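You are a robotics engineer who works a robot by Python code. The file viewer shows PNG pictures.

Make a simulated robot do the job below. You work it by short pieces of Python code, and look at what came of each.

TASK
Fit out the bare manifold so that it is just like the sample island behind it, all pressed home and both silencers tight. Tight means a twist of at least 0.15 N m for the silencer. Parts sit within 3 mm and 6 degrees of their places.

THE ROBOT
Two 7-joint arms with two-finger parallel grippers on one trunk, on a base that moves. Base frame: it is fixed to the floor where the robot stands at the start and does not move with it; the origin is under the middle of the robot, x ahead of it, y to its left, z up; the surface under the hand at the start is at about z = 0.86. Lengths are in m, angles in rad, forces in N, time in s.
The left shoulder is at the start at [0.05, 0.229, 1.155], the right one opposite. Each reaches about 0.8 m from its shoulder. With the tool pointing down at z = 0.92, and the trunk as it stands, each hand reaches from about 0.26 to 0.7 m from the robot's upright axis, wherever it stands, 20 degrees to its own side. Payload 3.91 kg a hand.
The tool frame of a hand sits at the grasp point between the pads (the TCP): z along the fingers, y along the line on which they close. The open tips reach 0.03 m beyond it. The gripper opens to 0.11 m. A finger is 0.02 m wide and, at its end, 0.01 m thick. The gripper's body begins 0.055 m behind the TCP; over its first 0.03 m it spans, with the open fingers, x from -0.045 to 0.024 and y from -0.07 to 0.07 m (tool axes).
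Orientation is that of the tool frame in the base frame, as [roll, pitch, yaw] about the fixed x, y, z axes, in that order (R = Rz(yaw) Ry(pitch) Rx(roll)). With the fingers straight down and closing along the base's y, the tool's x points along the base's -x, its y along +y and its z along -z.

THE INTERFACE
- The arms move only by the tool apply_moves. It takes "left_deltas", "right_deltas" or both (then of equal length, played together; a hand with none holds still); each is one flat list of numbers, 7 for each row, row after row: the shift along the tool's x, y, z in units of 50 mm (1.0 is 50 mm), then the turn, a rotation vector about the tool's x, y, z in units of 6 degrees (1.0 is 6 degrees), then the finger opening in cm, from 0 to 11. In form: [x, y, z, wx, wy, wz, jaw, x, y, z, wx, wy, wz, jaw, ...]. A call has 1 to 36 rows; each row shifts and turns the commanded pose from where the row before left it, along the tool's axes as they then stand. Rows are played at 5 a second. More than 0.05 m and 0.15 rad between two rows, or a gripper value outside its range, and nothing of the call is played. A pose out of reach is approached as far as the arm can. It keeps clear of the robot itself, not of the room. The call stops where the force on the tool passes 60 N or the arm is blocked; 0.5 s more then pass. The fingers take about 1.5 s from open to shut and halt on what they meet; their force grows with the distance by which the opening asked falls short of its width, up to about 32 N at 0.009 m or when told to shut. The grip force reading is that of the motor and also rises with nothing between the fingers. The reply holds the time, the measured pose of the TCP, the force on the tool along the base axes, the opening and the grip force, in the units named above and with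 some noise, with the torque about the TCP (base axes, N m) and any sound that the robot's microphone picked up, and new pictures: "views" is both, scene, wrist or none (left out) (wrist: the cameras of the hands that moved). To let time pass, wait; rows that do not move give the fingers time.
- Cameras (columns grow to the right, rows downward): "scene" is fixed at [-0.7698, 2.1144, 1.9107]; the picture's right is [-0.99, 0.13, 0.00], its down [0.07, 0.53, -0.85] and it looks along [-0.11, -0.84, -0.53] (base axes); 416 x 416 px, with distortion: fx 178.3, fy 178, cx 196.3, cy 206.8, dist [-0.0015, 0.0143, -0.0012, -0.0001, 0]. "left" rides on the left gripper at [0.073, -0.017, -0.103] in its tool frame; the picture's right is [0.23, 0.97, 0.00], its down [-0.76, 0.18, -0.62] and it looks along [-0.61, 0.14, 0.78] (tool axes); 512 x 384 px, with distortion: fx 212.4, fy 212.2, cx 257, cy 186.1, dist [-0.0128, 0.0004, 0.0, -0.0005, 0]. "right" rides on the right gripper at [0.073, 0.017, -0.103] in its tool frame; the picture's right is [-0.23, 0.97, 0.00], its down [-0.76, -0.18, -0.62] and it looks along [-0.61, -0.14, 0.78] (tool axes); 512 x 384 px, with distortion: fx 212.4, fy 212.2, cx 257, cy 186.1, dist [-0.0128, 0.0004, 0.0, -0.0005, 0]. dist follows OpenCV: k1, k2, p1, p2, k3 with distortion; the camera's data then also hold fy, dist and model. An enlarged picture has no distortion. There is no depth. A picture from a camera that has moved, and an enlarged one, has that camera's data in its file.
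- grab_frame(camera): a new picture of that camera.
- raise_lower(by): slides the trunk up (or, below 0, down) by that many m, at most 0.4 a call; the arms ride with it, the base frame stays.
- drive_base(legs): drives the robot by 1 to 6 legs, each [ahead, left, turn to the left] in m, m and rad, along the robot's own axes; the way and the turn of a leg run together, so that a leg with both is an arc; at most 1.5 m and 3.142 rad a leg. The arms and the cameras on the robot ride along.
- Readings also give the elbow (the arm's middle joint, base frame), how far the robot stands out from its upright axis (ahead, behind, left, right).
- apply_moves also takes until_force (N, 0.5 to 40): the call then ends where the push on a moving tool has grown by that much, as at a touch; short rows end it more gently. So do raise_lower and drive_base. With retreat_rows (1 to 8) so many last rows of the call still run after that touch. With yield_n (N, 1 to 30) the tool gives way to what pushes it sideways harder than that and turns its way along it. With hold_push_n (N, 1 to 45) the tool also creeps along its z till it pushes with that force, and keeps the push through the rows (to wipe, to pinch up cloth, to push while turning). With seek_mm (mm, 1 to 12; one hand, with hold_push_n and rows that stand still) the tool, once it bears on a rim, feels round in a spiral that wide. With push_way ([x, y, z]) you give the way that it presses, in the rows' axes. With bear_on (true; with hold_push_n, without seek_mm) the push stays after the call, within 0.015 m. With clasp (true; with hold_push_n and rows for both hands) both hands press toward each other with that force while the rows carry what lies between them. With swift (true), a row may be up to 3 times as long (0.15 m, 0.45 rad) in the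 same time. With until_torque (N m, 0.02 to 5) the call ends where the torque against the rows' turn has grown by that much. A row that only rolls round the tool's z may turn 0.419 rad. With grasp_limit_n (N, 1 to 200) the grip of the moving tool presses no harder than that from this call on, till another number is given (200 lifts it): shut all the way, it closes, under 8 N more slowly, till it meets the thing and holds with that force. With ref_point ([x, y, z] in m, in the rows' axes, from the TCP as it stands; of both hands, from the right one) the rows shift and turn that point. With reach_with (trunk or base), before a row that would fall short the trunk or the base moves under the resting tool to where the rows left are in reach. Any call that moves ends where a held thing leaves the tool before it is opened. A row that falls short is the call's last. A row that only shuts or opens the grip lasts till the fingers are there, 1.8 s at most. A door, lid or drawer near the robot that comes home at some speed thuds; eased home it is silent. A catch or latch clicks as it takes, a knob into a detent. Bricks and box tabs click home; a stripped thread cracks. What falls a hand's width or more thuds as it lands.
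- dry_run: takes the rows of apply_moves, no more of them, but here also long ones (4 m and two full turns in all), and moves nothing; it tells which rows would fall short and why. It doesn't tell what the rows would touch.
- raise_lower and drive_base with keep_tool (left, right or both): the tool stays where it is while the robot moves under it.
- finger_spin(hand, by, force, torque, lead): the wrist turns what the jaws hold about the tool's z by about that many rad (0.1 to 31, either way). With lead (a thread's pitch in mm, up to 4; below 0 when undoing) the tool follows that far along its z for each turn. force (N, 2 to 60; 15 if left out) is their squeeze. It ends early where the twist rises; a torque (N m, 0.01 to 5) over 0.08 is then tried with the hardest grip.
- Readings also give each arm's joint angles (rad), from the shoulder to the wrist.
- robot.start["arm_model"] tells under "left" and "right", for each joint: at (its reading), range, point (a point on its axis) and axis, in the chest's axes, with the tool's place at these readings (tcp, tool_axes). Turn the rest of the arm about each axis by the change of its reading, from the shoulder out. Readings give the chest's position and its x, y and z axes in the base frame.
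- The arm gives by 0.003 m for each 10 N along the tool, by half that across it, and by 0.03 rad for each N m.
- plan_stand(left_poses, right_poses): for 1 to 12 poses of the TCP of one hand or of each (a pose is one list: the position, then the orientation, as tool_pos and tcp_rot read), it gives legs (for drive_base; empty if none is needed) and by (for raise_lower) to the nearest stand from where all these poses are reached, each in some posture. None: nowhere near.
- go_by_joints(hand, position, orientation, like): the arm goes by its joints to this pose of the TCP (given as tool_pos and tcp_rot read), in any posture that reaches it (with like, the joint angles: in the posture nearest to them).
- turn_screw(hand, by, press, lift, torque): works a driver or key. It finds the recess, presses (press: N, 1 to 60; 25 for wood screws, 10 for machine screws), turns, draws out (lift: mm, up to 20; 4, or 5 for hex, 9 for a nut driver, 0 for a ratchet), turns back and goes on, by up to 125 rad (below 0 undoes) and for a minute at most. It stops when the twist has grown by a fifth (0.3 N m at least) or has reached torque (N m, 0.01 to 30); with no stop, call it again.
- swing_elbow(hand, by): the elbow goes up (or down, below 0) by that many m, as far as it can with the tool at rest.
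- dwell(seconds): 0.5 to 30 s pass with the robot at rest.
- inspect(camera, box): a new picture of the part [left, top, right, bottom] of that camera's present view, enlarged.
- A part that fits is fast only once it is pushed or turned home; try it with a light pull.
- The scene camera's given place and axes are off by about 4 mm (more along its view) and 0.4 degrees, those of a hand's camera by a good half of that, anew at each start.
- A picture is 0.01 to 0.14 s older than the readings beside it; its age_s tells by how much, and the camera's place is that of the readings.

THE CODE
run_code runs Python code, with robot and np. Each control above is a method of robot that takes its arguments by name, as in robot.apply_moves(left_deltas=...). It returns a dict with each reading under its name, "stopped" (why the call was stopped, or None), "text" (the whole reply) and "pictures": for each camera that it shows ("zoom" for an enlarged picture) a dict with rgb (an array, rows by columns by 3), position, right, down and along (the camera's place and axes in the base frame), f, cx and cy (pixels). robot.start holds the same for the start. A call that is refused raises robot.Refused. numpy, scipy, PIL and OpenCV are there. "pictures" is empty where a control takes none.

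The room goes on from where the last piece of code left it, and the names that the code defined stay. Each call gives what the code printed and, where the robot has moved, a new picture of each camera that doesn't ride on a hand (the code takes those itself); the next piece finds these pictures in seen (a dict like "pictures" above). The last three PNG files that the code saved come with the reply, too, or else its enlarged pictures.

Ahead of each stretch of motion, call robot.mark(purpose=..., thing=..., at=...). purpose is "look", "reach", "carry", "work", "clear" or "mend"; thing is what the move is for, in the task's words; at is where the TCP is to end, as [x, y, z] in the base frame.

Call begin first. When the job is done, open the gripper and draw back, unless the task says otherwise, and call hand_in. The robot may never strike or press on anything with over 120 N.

Request:
begin()

```text
The code runs in /workdir/runs/start0.
clock: 0.0
left_tool_pos: [0.4508, 0.1566, 1.1271]
left_tcp_rot: [3.141, 0.0, -3.14]
left_wrist_force: [-0.8, -0.2, 0.3]
left_moment: [-0.02, 0.0, 0.0]
left_opening: 0.1103
left_finger_force: 0.0
left_joint angles: [1.911, 0.654, -1.51, 1.676, -1.269, 1.805, -2.075]
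left_elbow: [0.2911, 0.4057, 1.2408]
right_tool_pos: [0.3638, -0.2038, 1.1081]
right_tcp_rot: [3.14, 0.0, 3.141]
right_wrist_force: [-0.3, -0.9, -0.3]
right_moment: [-0.03, 0.0, 0.02]
right_opening: 0.1097
right_finger_force: 0.0
right_joint angles: [1.574, 0.869, -1.066, 2.073, -1.306, 2.011, -1.878]
right_elbow: [0.2651, -0.4535, 1.1644]
trunk travel left (down, up): [-0.375, 0.128]
robot x, y, heading: [0.0001, 0.0013, -0.001]
stands out: [0.497, 0.295, 0.465, 0.523]
chest position: [0.0001, -0.0009, 1.1554]
chest axes: [[1.0, 0.0, 0.0], [0.0, 1.0, 0.0], [0.0, 0.0, 1.0]]
at 0 s; pictures: scene
```

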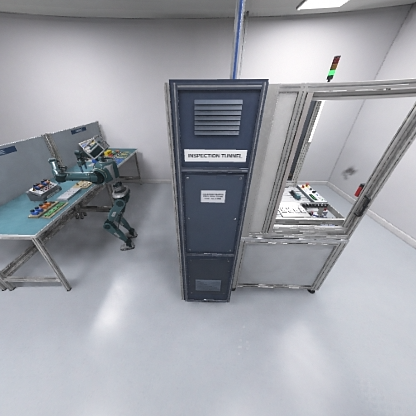

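```python
from PIL import Image
import json
def save(p,name,s=1):
    im=Image.fromarray(p['rgb'])
    if s!=1: im=im.resize((int(im.width*s),int(im.height*s)),Image.LANCZOS)
    im.save(name)
L=robot.grab_frame(camera='left'); R=robot.grab_frame(camera='right')
print(L['text'])
pL=L['pictures']['left']; pR=R['pictures']['right']
save(pL,'L.png',2); save(pR,'R.png',2)
z=robot.inspect(camera='scene',box=[10,150,110,250])
save(z['pictures']['zoom'],'Z.png')
print({k:v for k,v in pL.items() if k!='rgb'})
print(robot.start.keys())
print(robot.start['arm_model'])
```

```text
taken
{'position': array([0.3776, 0.1399, 1.2309]), 'right': array([-2.272e-01,  9.738e-01, -4.000e-04]), 'down': array([0.7613, 0.1778, 0.6236]), 'along': array([ 0.6074,  0.1413, -0.7818]), 'f': 212.4, 'cx': 257.0, 'cy': 186.1, 'fy': 212.2, 'dist': array([-0.0128,  0.0004,  0.    , -0.0005,  0.    ]), 'model': 'radial', 'age_s': 0.032}
dict_keys(['stopped', 'text', 'clock', 'left_tool_pos', 'left_tcp_rot', 'left_wrist_force', 'left_moment', 'left_opening', 'left_finger_force', 'left_joint angles', 'left_elbow', 'right_tool_pos', 'right_tcp_rot', 'right_wrist_force', 'right_moment', 'right_opening', 'right_finger_force', 'right_joint angles', 'right_elbow', 'trunk travel left (down, up)', 'robot x, y, heading', 'stands out', 'chest position', 'chest axes', 'pictures', 'arm_model'])
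{'left': {'at': [1.91044, 0.65467, -1.50919, 1.67587, -1.26833, 1.8038, -2.07589], 'range': [[-1.15192, 2.96706], [-0.40143, 2.56563], [-2.56563, 2.56563], [0.03491, 2.51327], [-2.86234, 2.86234], [-2.00713, 2.00713], [-3.00197, 3.00197]], 'point': [[0.05, 0.1646, 0.0], [0.05, 0.229, 0.0], [0.1196, 0.2856, 0.0246], [0.2929, 0.4019, 0.0871], [0.3542, 0.3307, 0.1152], [0.4503, 0.157, 0.1624], [0.4503, 0.157, 0.1074]], 'axis': [[0.0, -1.0, 0.0], [-0.3332, 0.0, 0.9429], [-0.7479, -0.6089, -0.2643], [0.3679, -0.0488, -0.9286], [-0.4711, 0.8512, -0.2314], [0.8749, 0.4843, 0.0003], [-0.0005, 0.0003, 1.0]], 'slides': [False, False, False, False, False, False, False], 'tcp': [0.4504, 0.157, -0.0276], 'tool_axes': [[-1.0, -0.0005, -0.0005], [-0.0005, 1.0, -0.0003], [0.0005, -0.0003, -1.0]]}, 'right': {'at': [1.57499, 0.8697, -1.0657, 2.07293, -1.3062, 2.00992, -1.87815], 'range': [[-1.15192, 2.96706], [-0.40143, 2.56563], [-2.56563, 2.56563], [0.03491, 2.51327], [-2.86234, 2.86234], [-2.00713, 2.00713], [-3.00197, 3.00197]], 'point': [[0.05, -0.1646, 0.0], [0.05, -0.229, 0.0], [0.11, -0.3001, 0.0003], [0.2633, -0.4546, 0.0106], [0.3073, -0.3798, 0.0561], [0.3632, -0.2038, 0.1429], [0.3632, -0.2038, 0.0879]], 'axis': [[0.0, -1.0, 0.0], [0.0042, 0.0, -1.0], [0.645, -0.7642, 0.0027], [-0.3735, -0.3121, 0.8736], [0.2739, 0.8626, 0.4253], [-0.9531, 0.3026, 0.0], [0.0, 0.0002, -1.0]], 'slides': [False, False, False, False, False, False, False], 'tcp': [0.3632, -0.2037, -0.0471], 'tool_axes': [[-1.0, 0.0002, 0.0], [0.0002, 1.0, 0.0002], [0.0, 0.0002, -1.0]]}}
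at 0 s; pictures: L.png, R.png, Z.png
```

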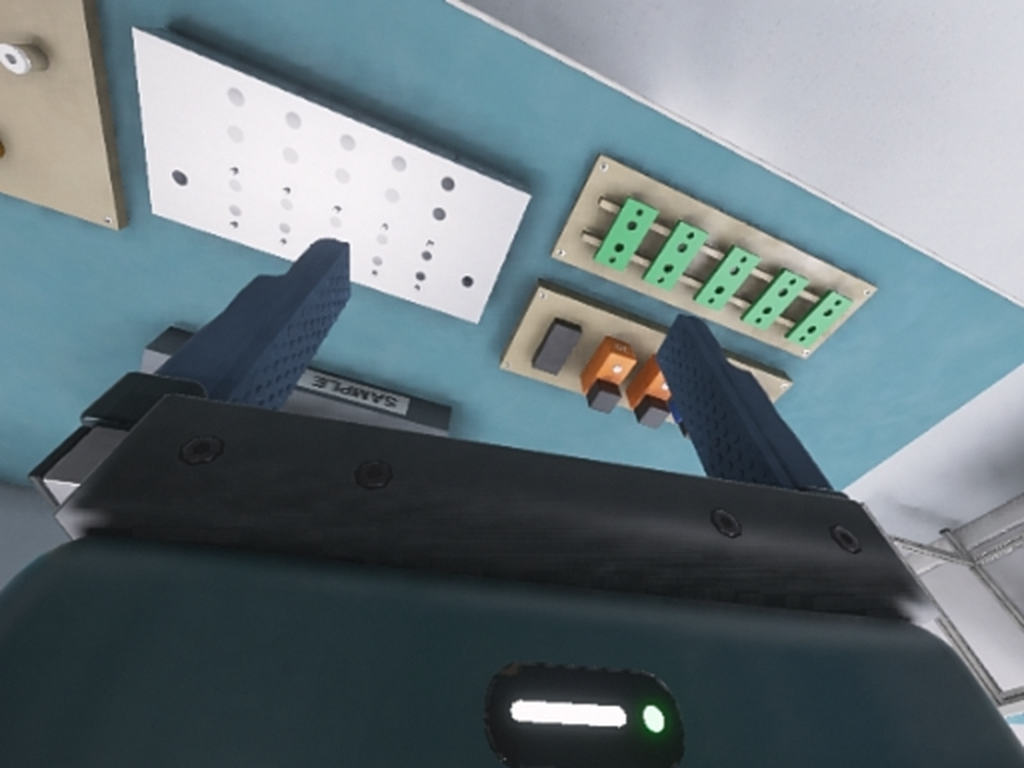

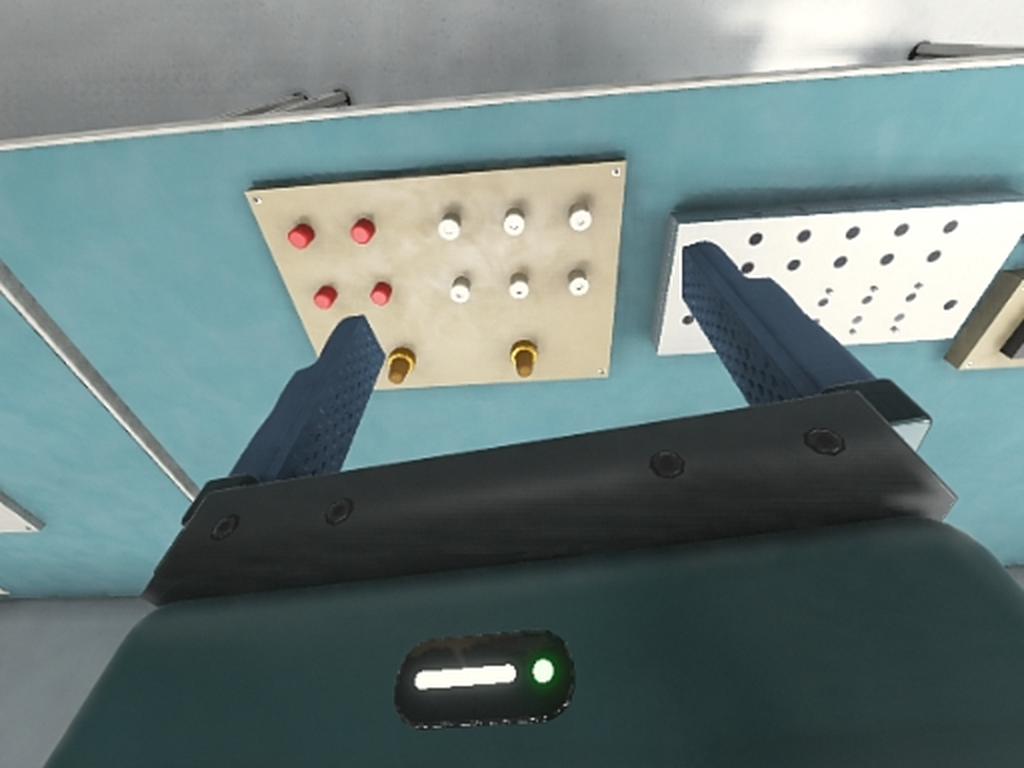

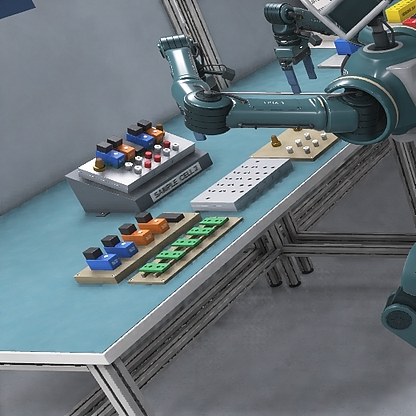

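```python
z=robot.inspect(camera='scene',box=[24,174,64,204])
p=z['pictures']['zoom']; print(p['rgb'].shape,{k:v for k,v in p.items() if k!='rgb'})
save(p,'Z1.png',2.5)
z=robot.inspect(camera='scene',box=[24,190,74,225])
save(z['pictures']['zoom'],'Z2.png',2.5)
z=robot.inspect(camera='scene',box=[50,170,100,205])
save(z['pictures']['zoom'],'Z3.png',2.5)
```

```text
(416, 416, 3) {'position': array([-0.7698,  2.1144,  1.9107]), 'right': array([-0.9912,  0.1324,  0.    ]), 'down': array([ 0.0708,  0.5299, -0.8451]), 'along': array([-0.1119, -0.8376, -0.5346]), 'f': 1912.0, 'cx': 1827.7, 'cy': 396.5, 'age_s': 0.047}
at 0 s; pictures: Z1.png, Z2.png, Z3.png
```

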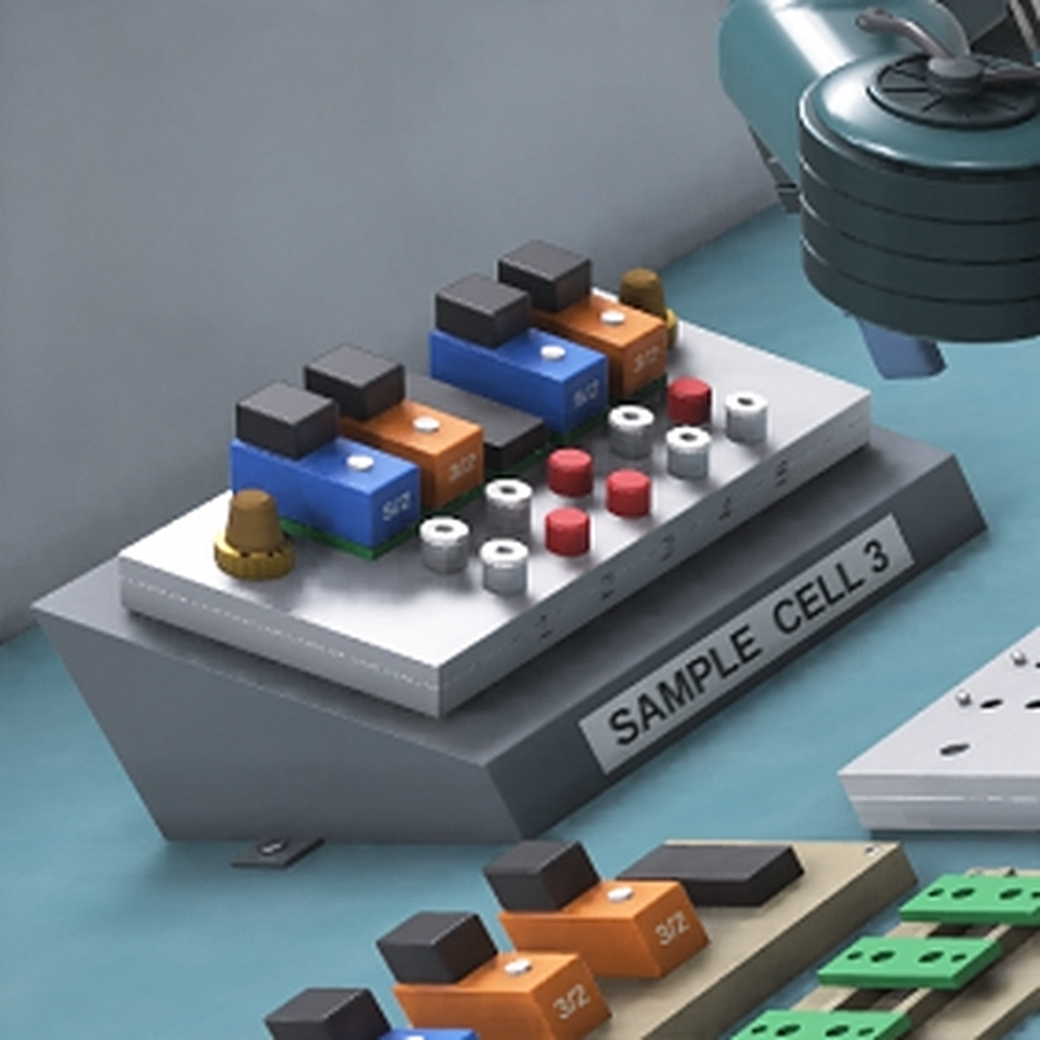

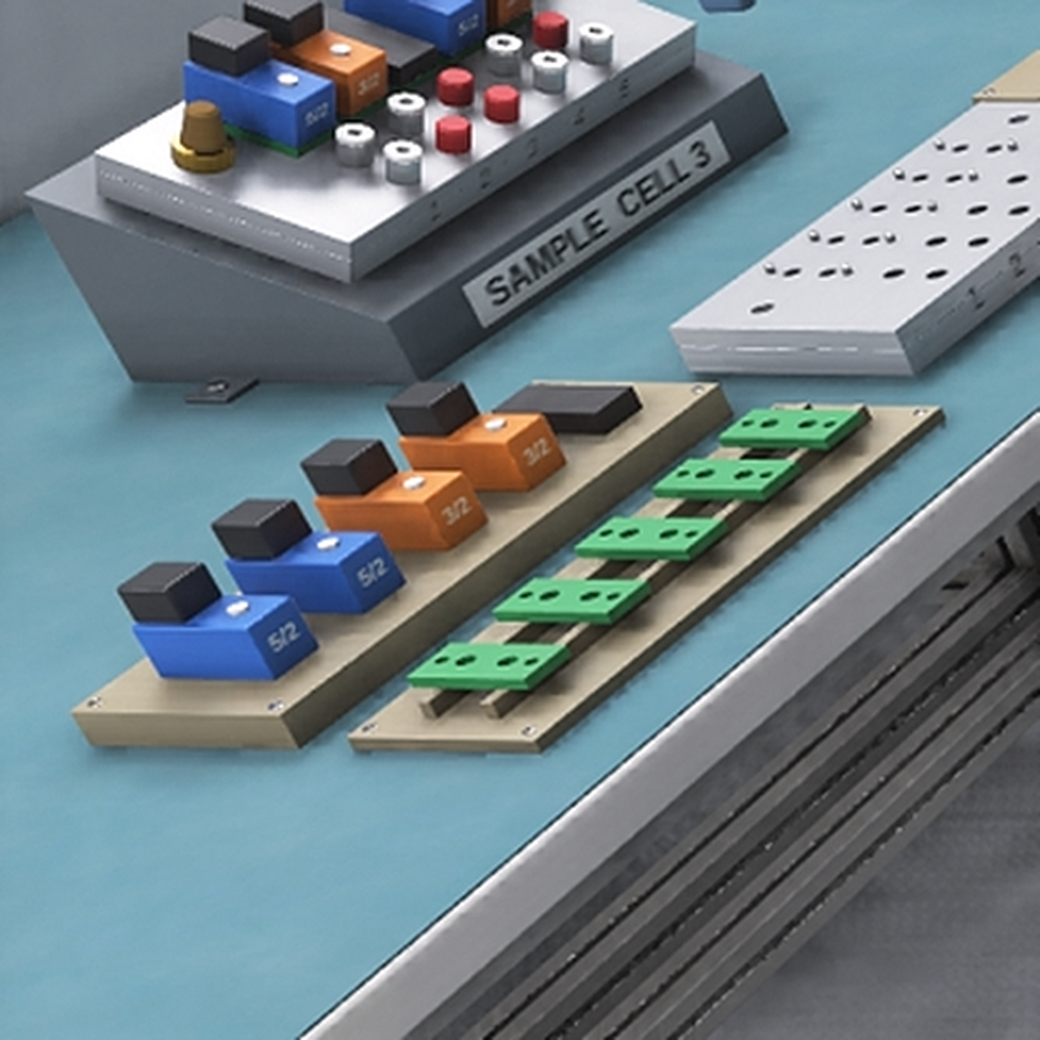

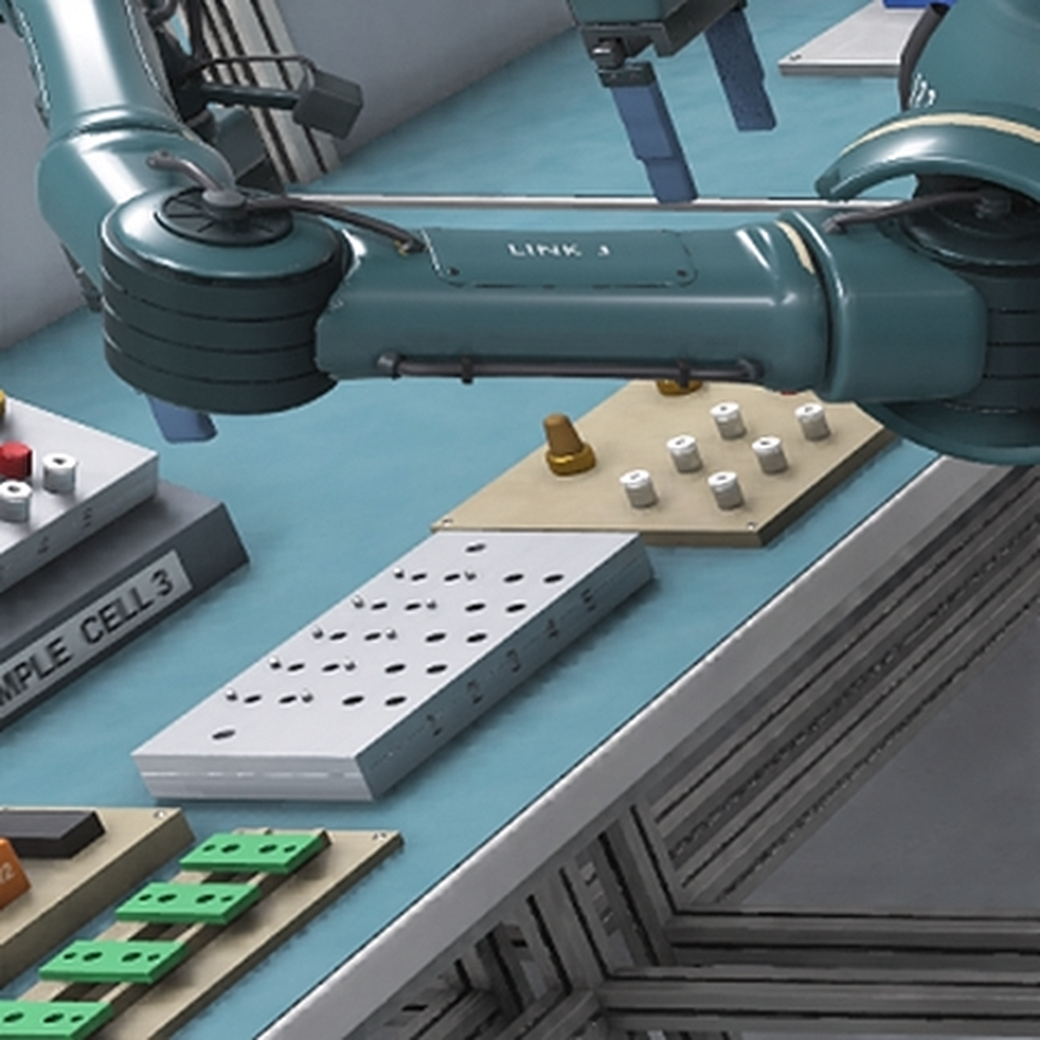

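```python
import cv2
def zoom(cam,box,name=None,s=2):
    p=robot.inspect(camera=cam,box=list(box))['pictures']['zoom']
    if name: save(p,name,s)
    return p
Z={}
Z['L_man']=zoom('left',[55,0,275,165],'Z1.png')
Z['L_gask']=zoom('left',[265,65,445,200],'Z2.png')
Z['L_val']=zoom('left',[245,125,405,245],'Z3.png')
for k,p in Z.items(): print(k,p['rgb'].shape,{k:v for k,v in p.items() if k!='rgb'})
```

```text
L_man (384, 512, 3) {'position': array([0.3776, 0.1399, 1.2309]), 'right': array([-2.272e-01,  9.738e-01, -4.000e-04]), 'down': array([0.7613, 0.1778, 0.6236]), 'along': array([ 0.6074,  0.1413, -0.7818]), 'f': 482.9, 'cx': 469.2, 'cy': 432.0, 'age_s': 0.032}
L_gask (384, 512, 3) {'position': array([0.3776, 0.1399, 1.2309]), 'right': array([-2.272e-01,  9.738e-01, -4.000e-04]), 'down': array([0.7613, 0.1778, 0.6236]), 'along': array([ 0.6074,  0.1413, -0.7818]), 'f': 594.2, 'cx': -22.4, 'cy': 344.3, 'age_s': 0.032}
L_val (384, 512, 3) {'position': array([0.3776, 0.1399, 1.2309]), 'right': array([-2.272e-01,  9.738e-01, -4.000e-04]), 'down': array([0.7613, 0.1778, 0.6236]), 'along': array([ 0.6074,  0.1413, -0.7818]), 'f': 673.8, 'cx': 38.3, 'cy': 195.3, 'age_s': 0.032}
at 0 s; pictures: Z1.png, Z2.png, Z3.png
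```

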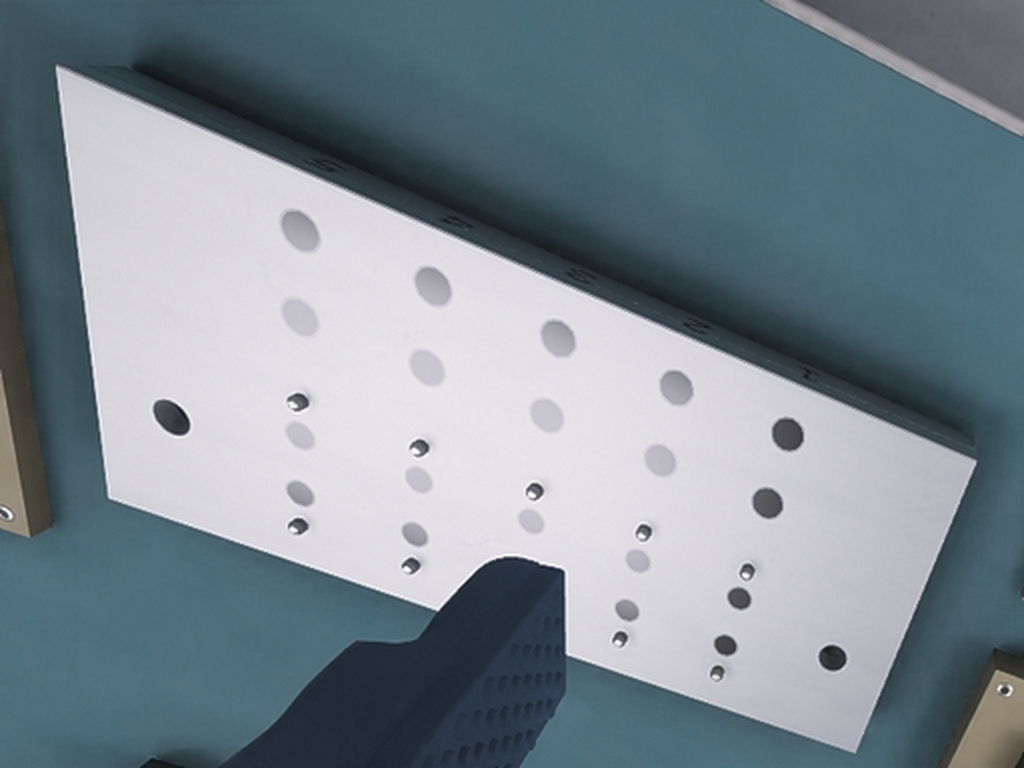

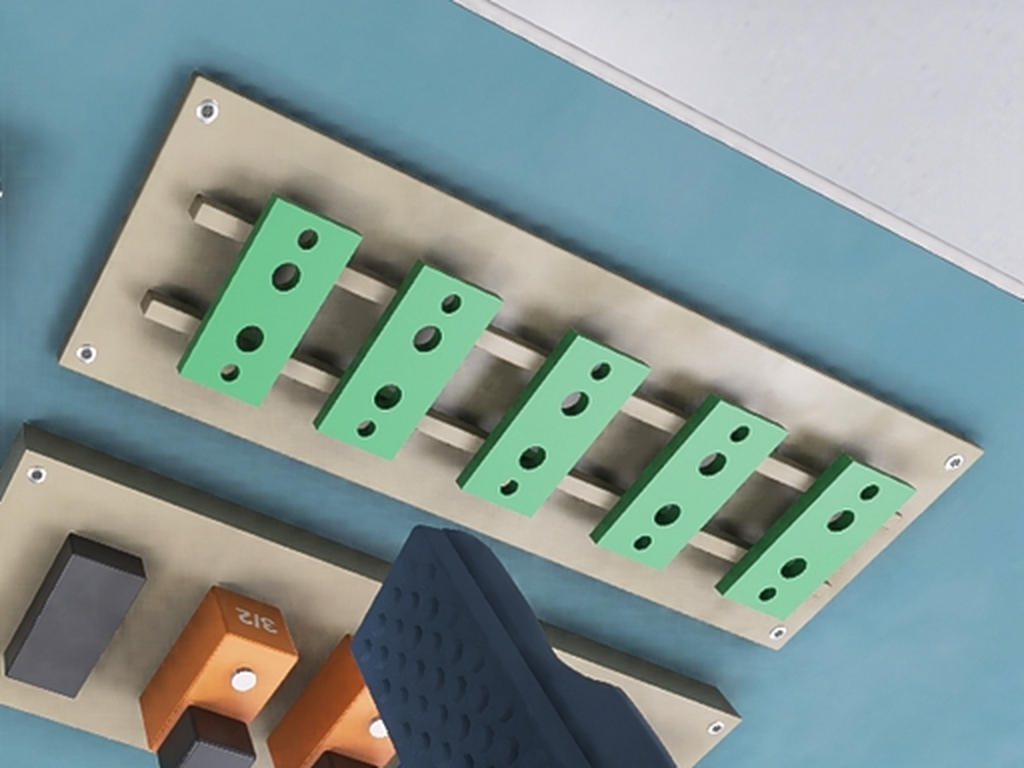

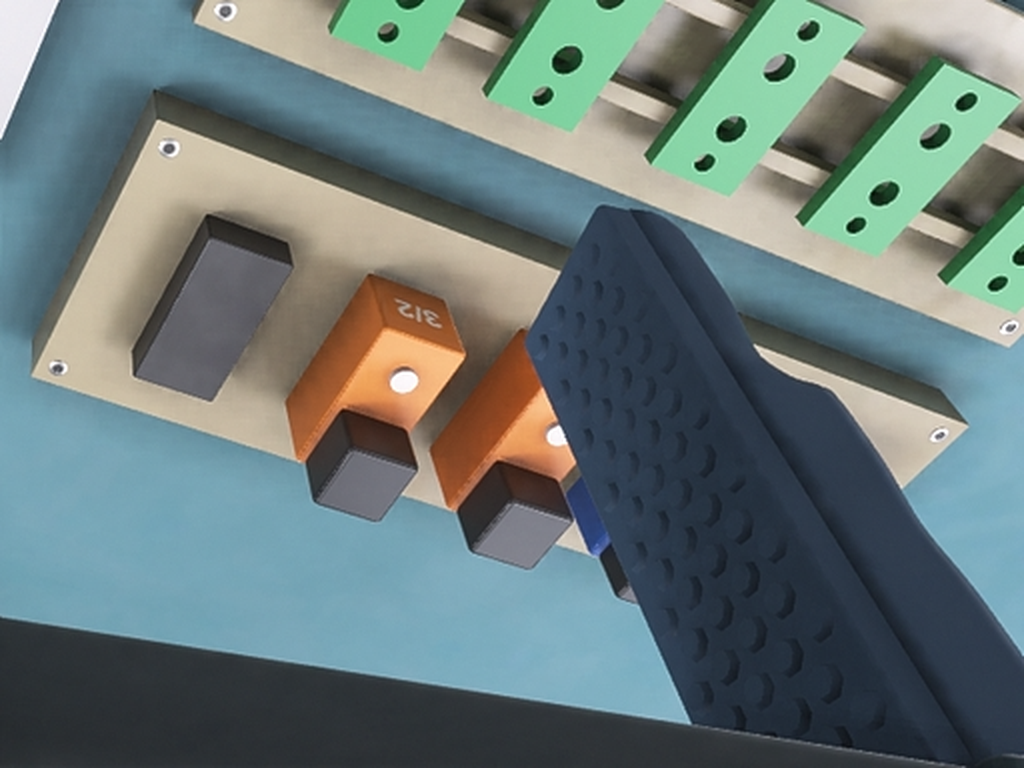

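```python
Z['R_man']=zoom('right',[320,60,512,204],'Z1.png')
Z['R_tray']=zoom('right',[115,60,320,214],'Z2.png')
Z['R_sil']=zoom('right',[180,130,300,220],'Z3.png')
```

```text
at 0 s; pictures: Z1.png, Z2.png, Z3.png
```

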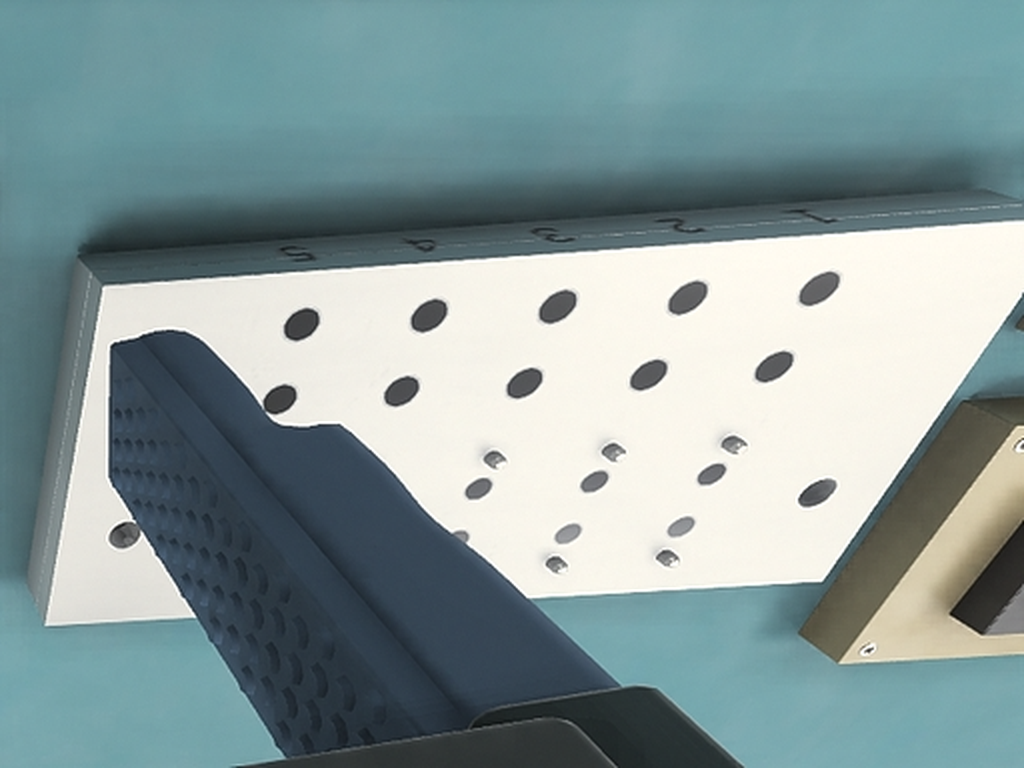

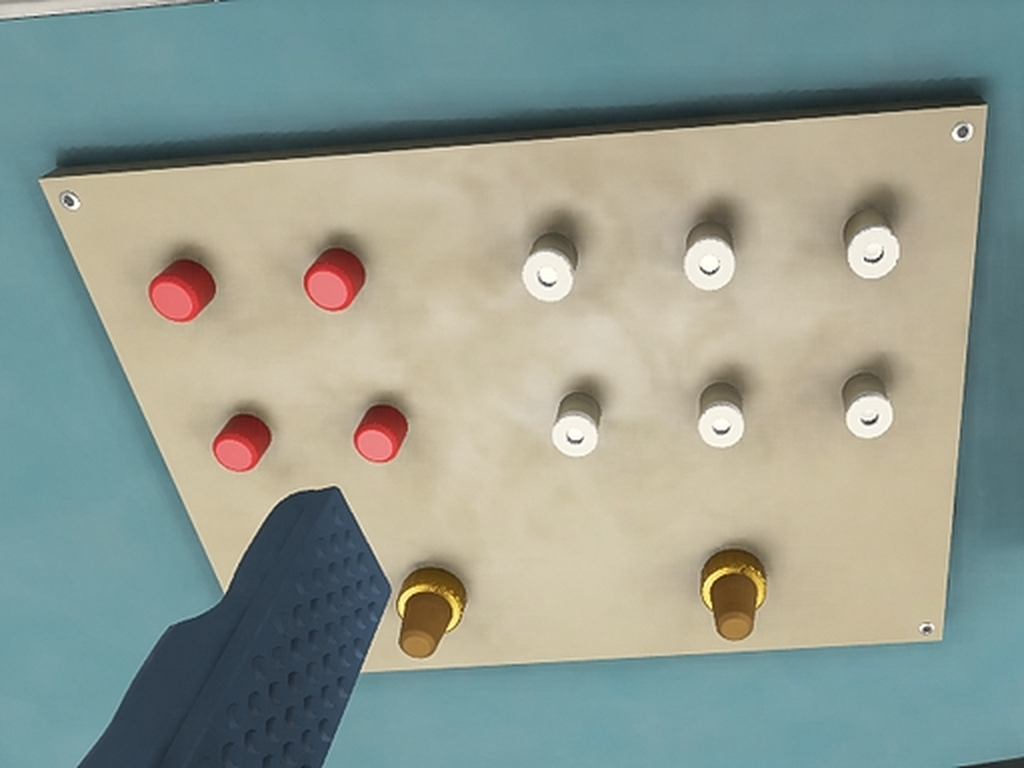

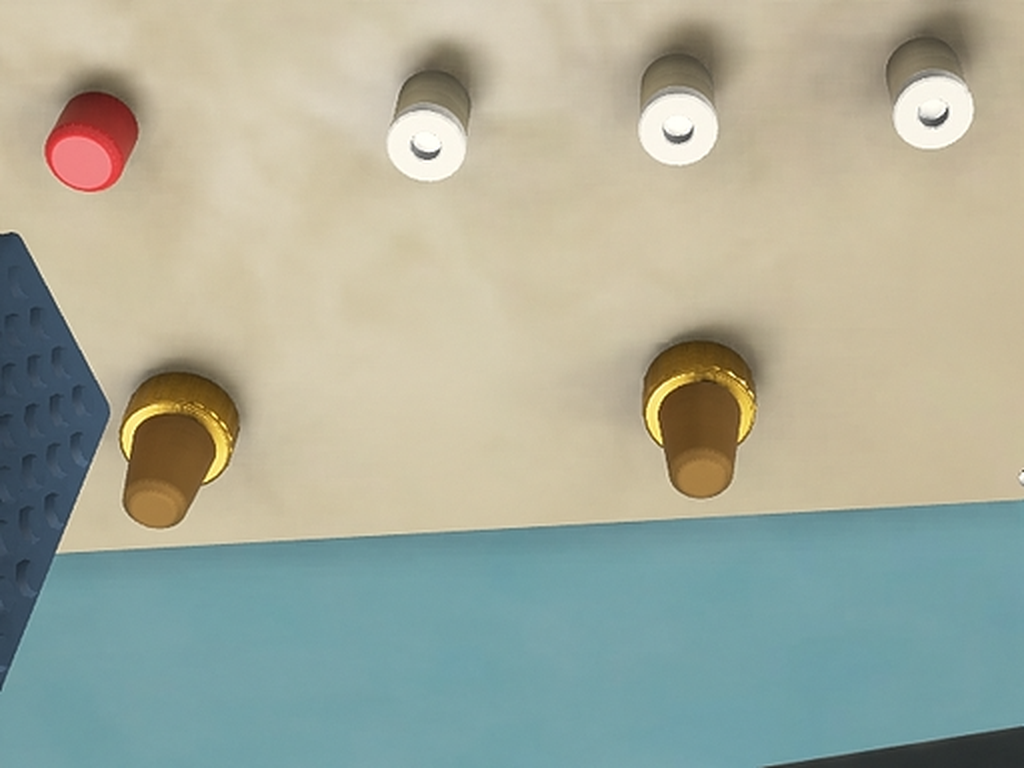

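```python
def ray(p,u,v,s=2):
    u=(u+0.5)/s-0.5; v=(v+0.5)/s-0.5
    x=(u-p['cx'])/p['f']; y=(v-p['cy'])/p.get('fy',p['f'])
    if 'dist' in p:
        K=np.eye(3)
        q=cv2.undistortPoints(np.array([[[x,y]]],float),K,np.array(p['dist'],float))[0,0]; x,y=q
    d=np.array(p['right'])*x+np.array(p['down'])*y+np.array(p['along'])
    return np.array(p['position'],float),d/np.linalg.norm(d)
def tri(*rays):
    A=np.zeros((3,3));b=np.zeros(3)
    for o,d in rays:
        M=np.eye(3)-np.outer(d,d);A+=M;b+=M@o
    X=np.linalg.solve(A,b)
    return X,[round(float(np.linalg.norm(np.cross(X-o,d)))*1000,2) for o,d in rays]
def onz(r,z):
    o,d=r; return o+d*(z-o[2])/d[2]
def proj(p,X,s=2):
    X=np.array(X)-p['position']; zc=X@p['along']
    x=X@p['right']/zc; y=X@p['down']/zc
    if 'dist' in p:
        k1,k2,p1,p2,k3=p['dist']; r2=x*x+y*y; g=1+k1*r2+k2*r2*r2
        x,y=x*g+2*p1*x*y+p2*(r2+2*x*x), y*g+p1*(r2+2*y*y)+2*p2*x*y
    u=x*p['f']+p['cx']; v=y*p.get('fy',p['f'])+p['cy']
    return np.array([(u+.5)*s-.5,(v+.5)*s-.5])
np.set_printoptions(precision=4,suppress=True,linewidth=150)
Lp={'f5':(300,230),'f4':(433,286),'f3':(558,339),'f2':(676,387),'f1':(788,434),'r5':(300,317),'r4':(427,368),'r3':(547,415),'r2':(660,460),'r1':(767,503),'s5':(171,417),'s1':(832,658),
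'a1':(739,598),'b1':(725,645),'a2':(637,560),'b2':(627,609),'a3':(531,521),'c5f':(57,66),'c5r':(108,497),'c1r':(856,751),'pa1':(747,572),'pb1':(717,674),'pa2':(644,532),'pb2':(620,639),'pa3':(534,492)}
Rp={'f5':(301,324),'f4':(429,315),'f3':(558,306),'f2':(688,297),'f1':(819,288),'r5':(280,399),'r4':(401,391),'r3':(525,383),'r2':(649,375),'r1':(774,366),'s5':(124,535),'s1':(817,493),
'a1':(711,474),'b1':(681,526),'a2':(594,481),'b2':(568,533),'a3':(479,488),'c5f':(104,286),'c5r':(45,626),'c1r':(822,581),'pa1':(735,445),'pb1':(668,559),'pa2':(614,452),'pb2':(557,565),'pa3':(495,460)}
for k in Lp:
    X,e=tri(ray(Z['L_man'],*Lp[k]),ray(Z['R_man'],*Rp[k])); print(k,X,e)
```

```text
f5 [ 0.4506 -0.0347  0.8956] [0.47, 0.47]
f4 [0.4565 0.0016 0.8952] [0.36, 0.36]
f3 [0.4626 0.038  0.8948] [0.21, 0.21]
f2 [0.4684 0.0744 0.8944] [0.34, 0.34]
f1 [0.4745 0.1111 0.8937] [0.31, 0.31]
r5 [ 0.4741 -0.0384  0.8959] [0.21, 0.21]
r4 [ 0.4802 -0.0022  0.8951] [0.14, 0.14]
r3 [0.486  0.0343 0.895 ] [0.23, 0.23]
r2 [0.492  0.0707 0.8946] [0.23, 0.23]
r1 [0.4981 0.1072 0.894 ] [0.03, 0.03]
s5 [ 0.5138 -0.084   0.8958] [0.06, 0.06]
s1 [0.5507 0.1383 0.8933] [0.17, 0.17]
a1 [0.5345 0.1013 0.8939] [0.09, 0.09]
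b1 [0.554  0.0982 0.8941] [0.35, 0.35]
a2 [0.5282 0.0646 0.8946] [0.1, 0.1]
b2 [0.5478 0.0617 0.8945] [0.14, 0.14]
a3 [0.5222 0.0284 0.8951] [0.15, 0.15]
c5f [ 0.4259 -0.0914  0.8959] [0.38, 0.38]
c5r [ 0.5459 -0.1108  0.8965] [0.12, 0.12]
c1r [0.5902 0.1544 0.8928] [0.07, 0.07]
pa1 [0.5232 0.1033 0.896 ] [0.01, 0.01]
pb1 [0.5658 0.0965 0.896 ] [0.35, 0.35]
pa2 [0.5171 0.0668 0.8959] [0.1, 0.1]
pb2 [0.5594 0.06   0.8964] [0.24, 0.24]
pa3 [0.5113 0.0302 0.8966] [0.06, 0.06]
at 0 s; pictures: none, as the robot has not moved
```

```python
Z['S_gv']=zoom('scene',[26,200,72,218],'Z1.png',2.5)
Z['S_man']=zoom('scene',[54,184,84,204],'Z2.png',2.5)
Z['S_tray']=zoom('scene',[68,176,96,194],'Z3.png',2.5)
for k in ['S_gv','S_man','S_tray']: p=Z[k];print(k,p['rgb'].shape,p['f'],p['cx'],p['cy'])
print(L.keys())
```

```text
S_gv (416, 416, 3) 1661.0 1570.1 186.4
S_man (416, 416, 3) 2510.2 1992.8 386.3
S_tray (416, 416, 3) 2674.5 1917.7 532.9
dict_keys(['stopped', 'text', 'taken', 'pictures'])
at 0 s; pictures: Z1.png, Z2.png, Z3.png
```

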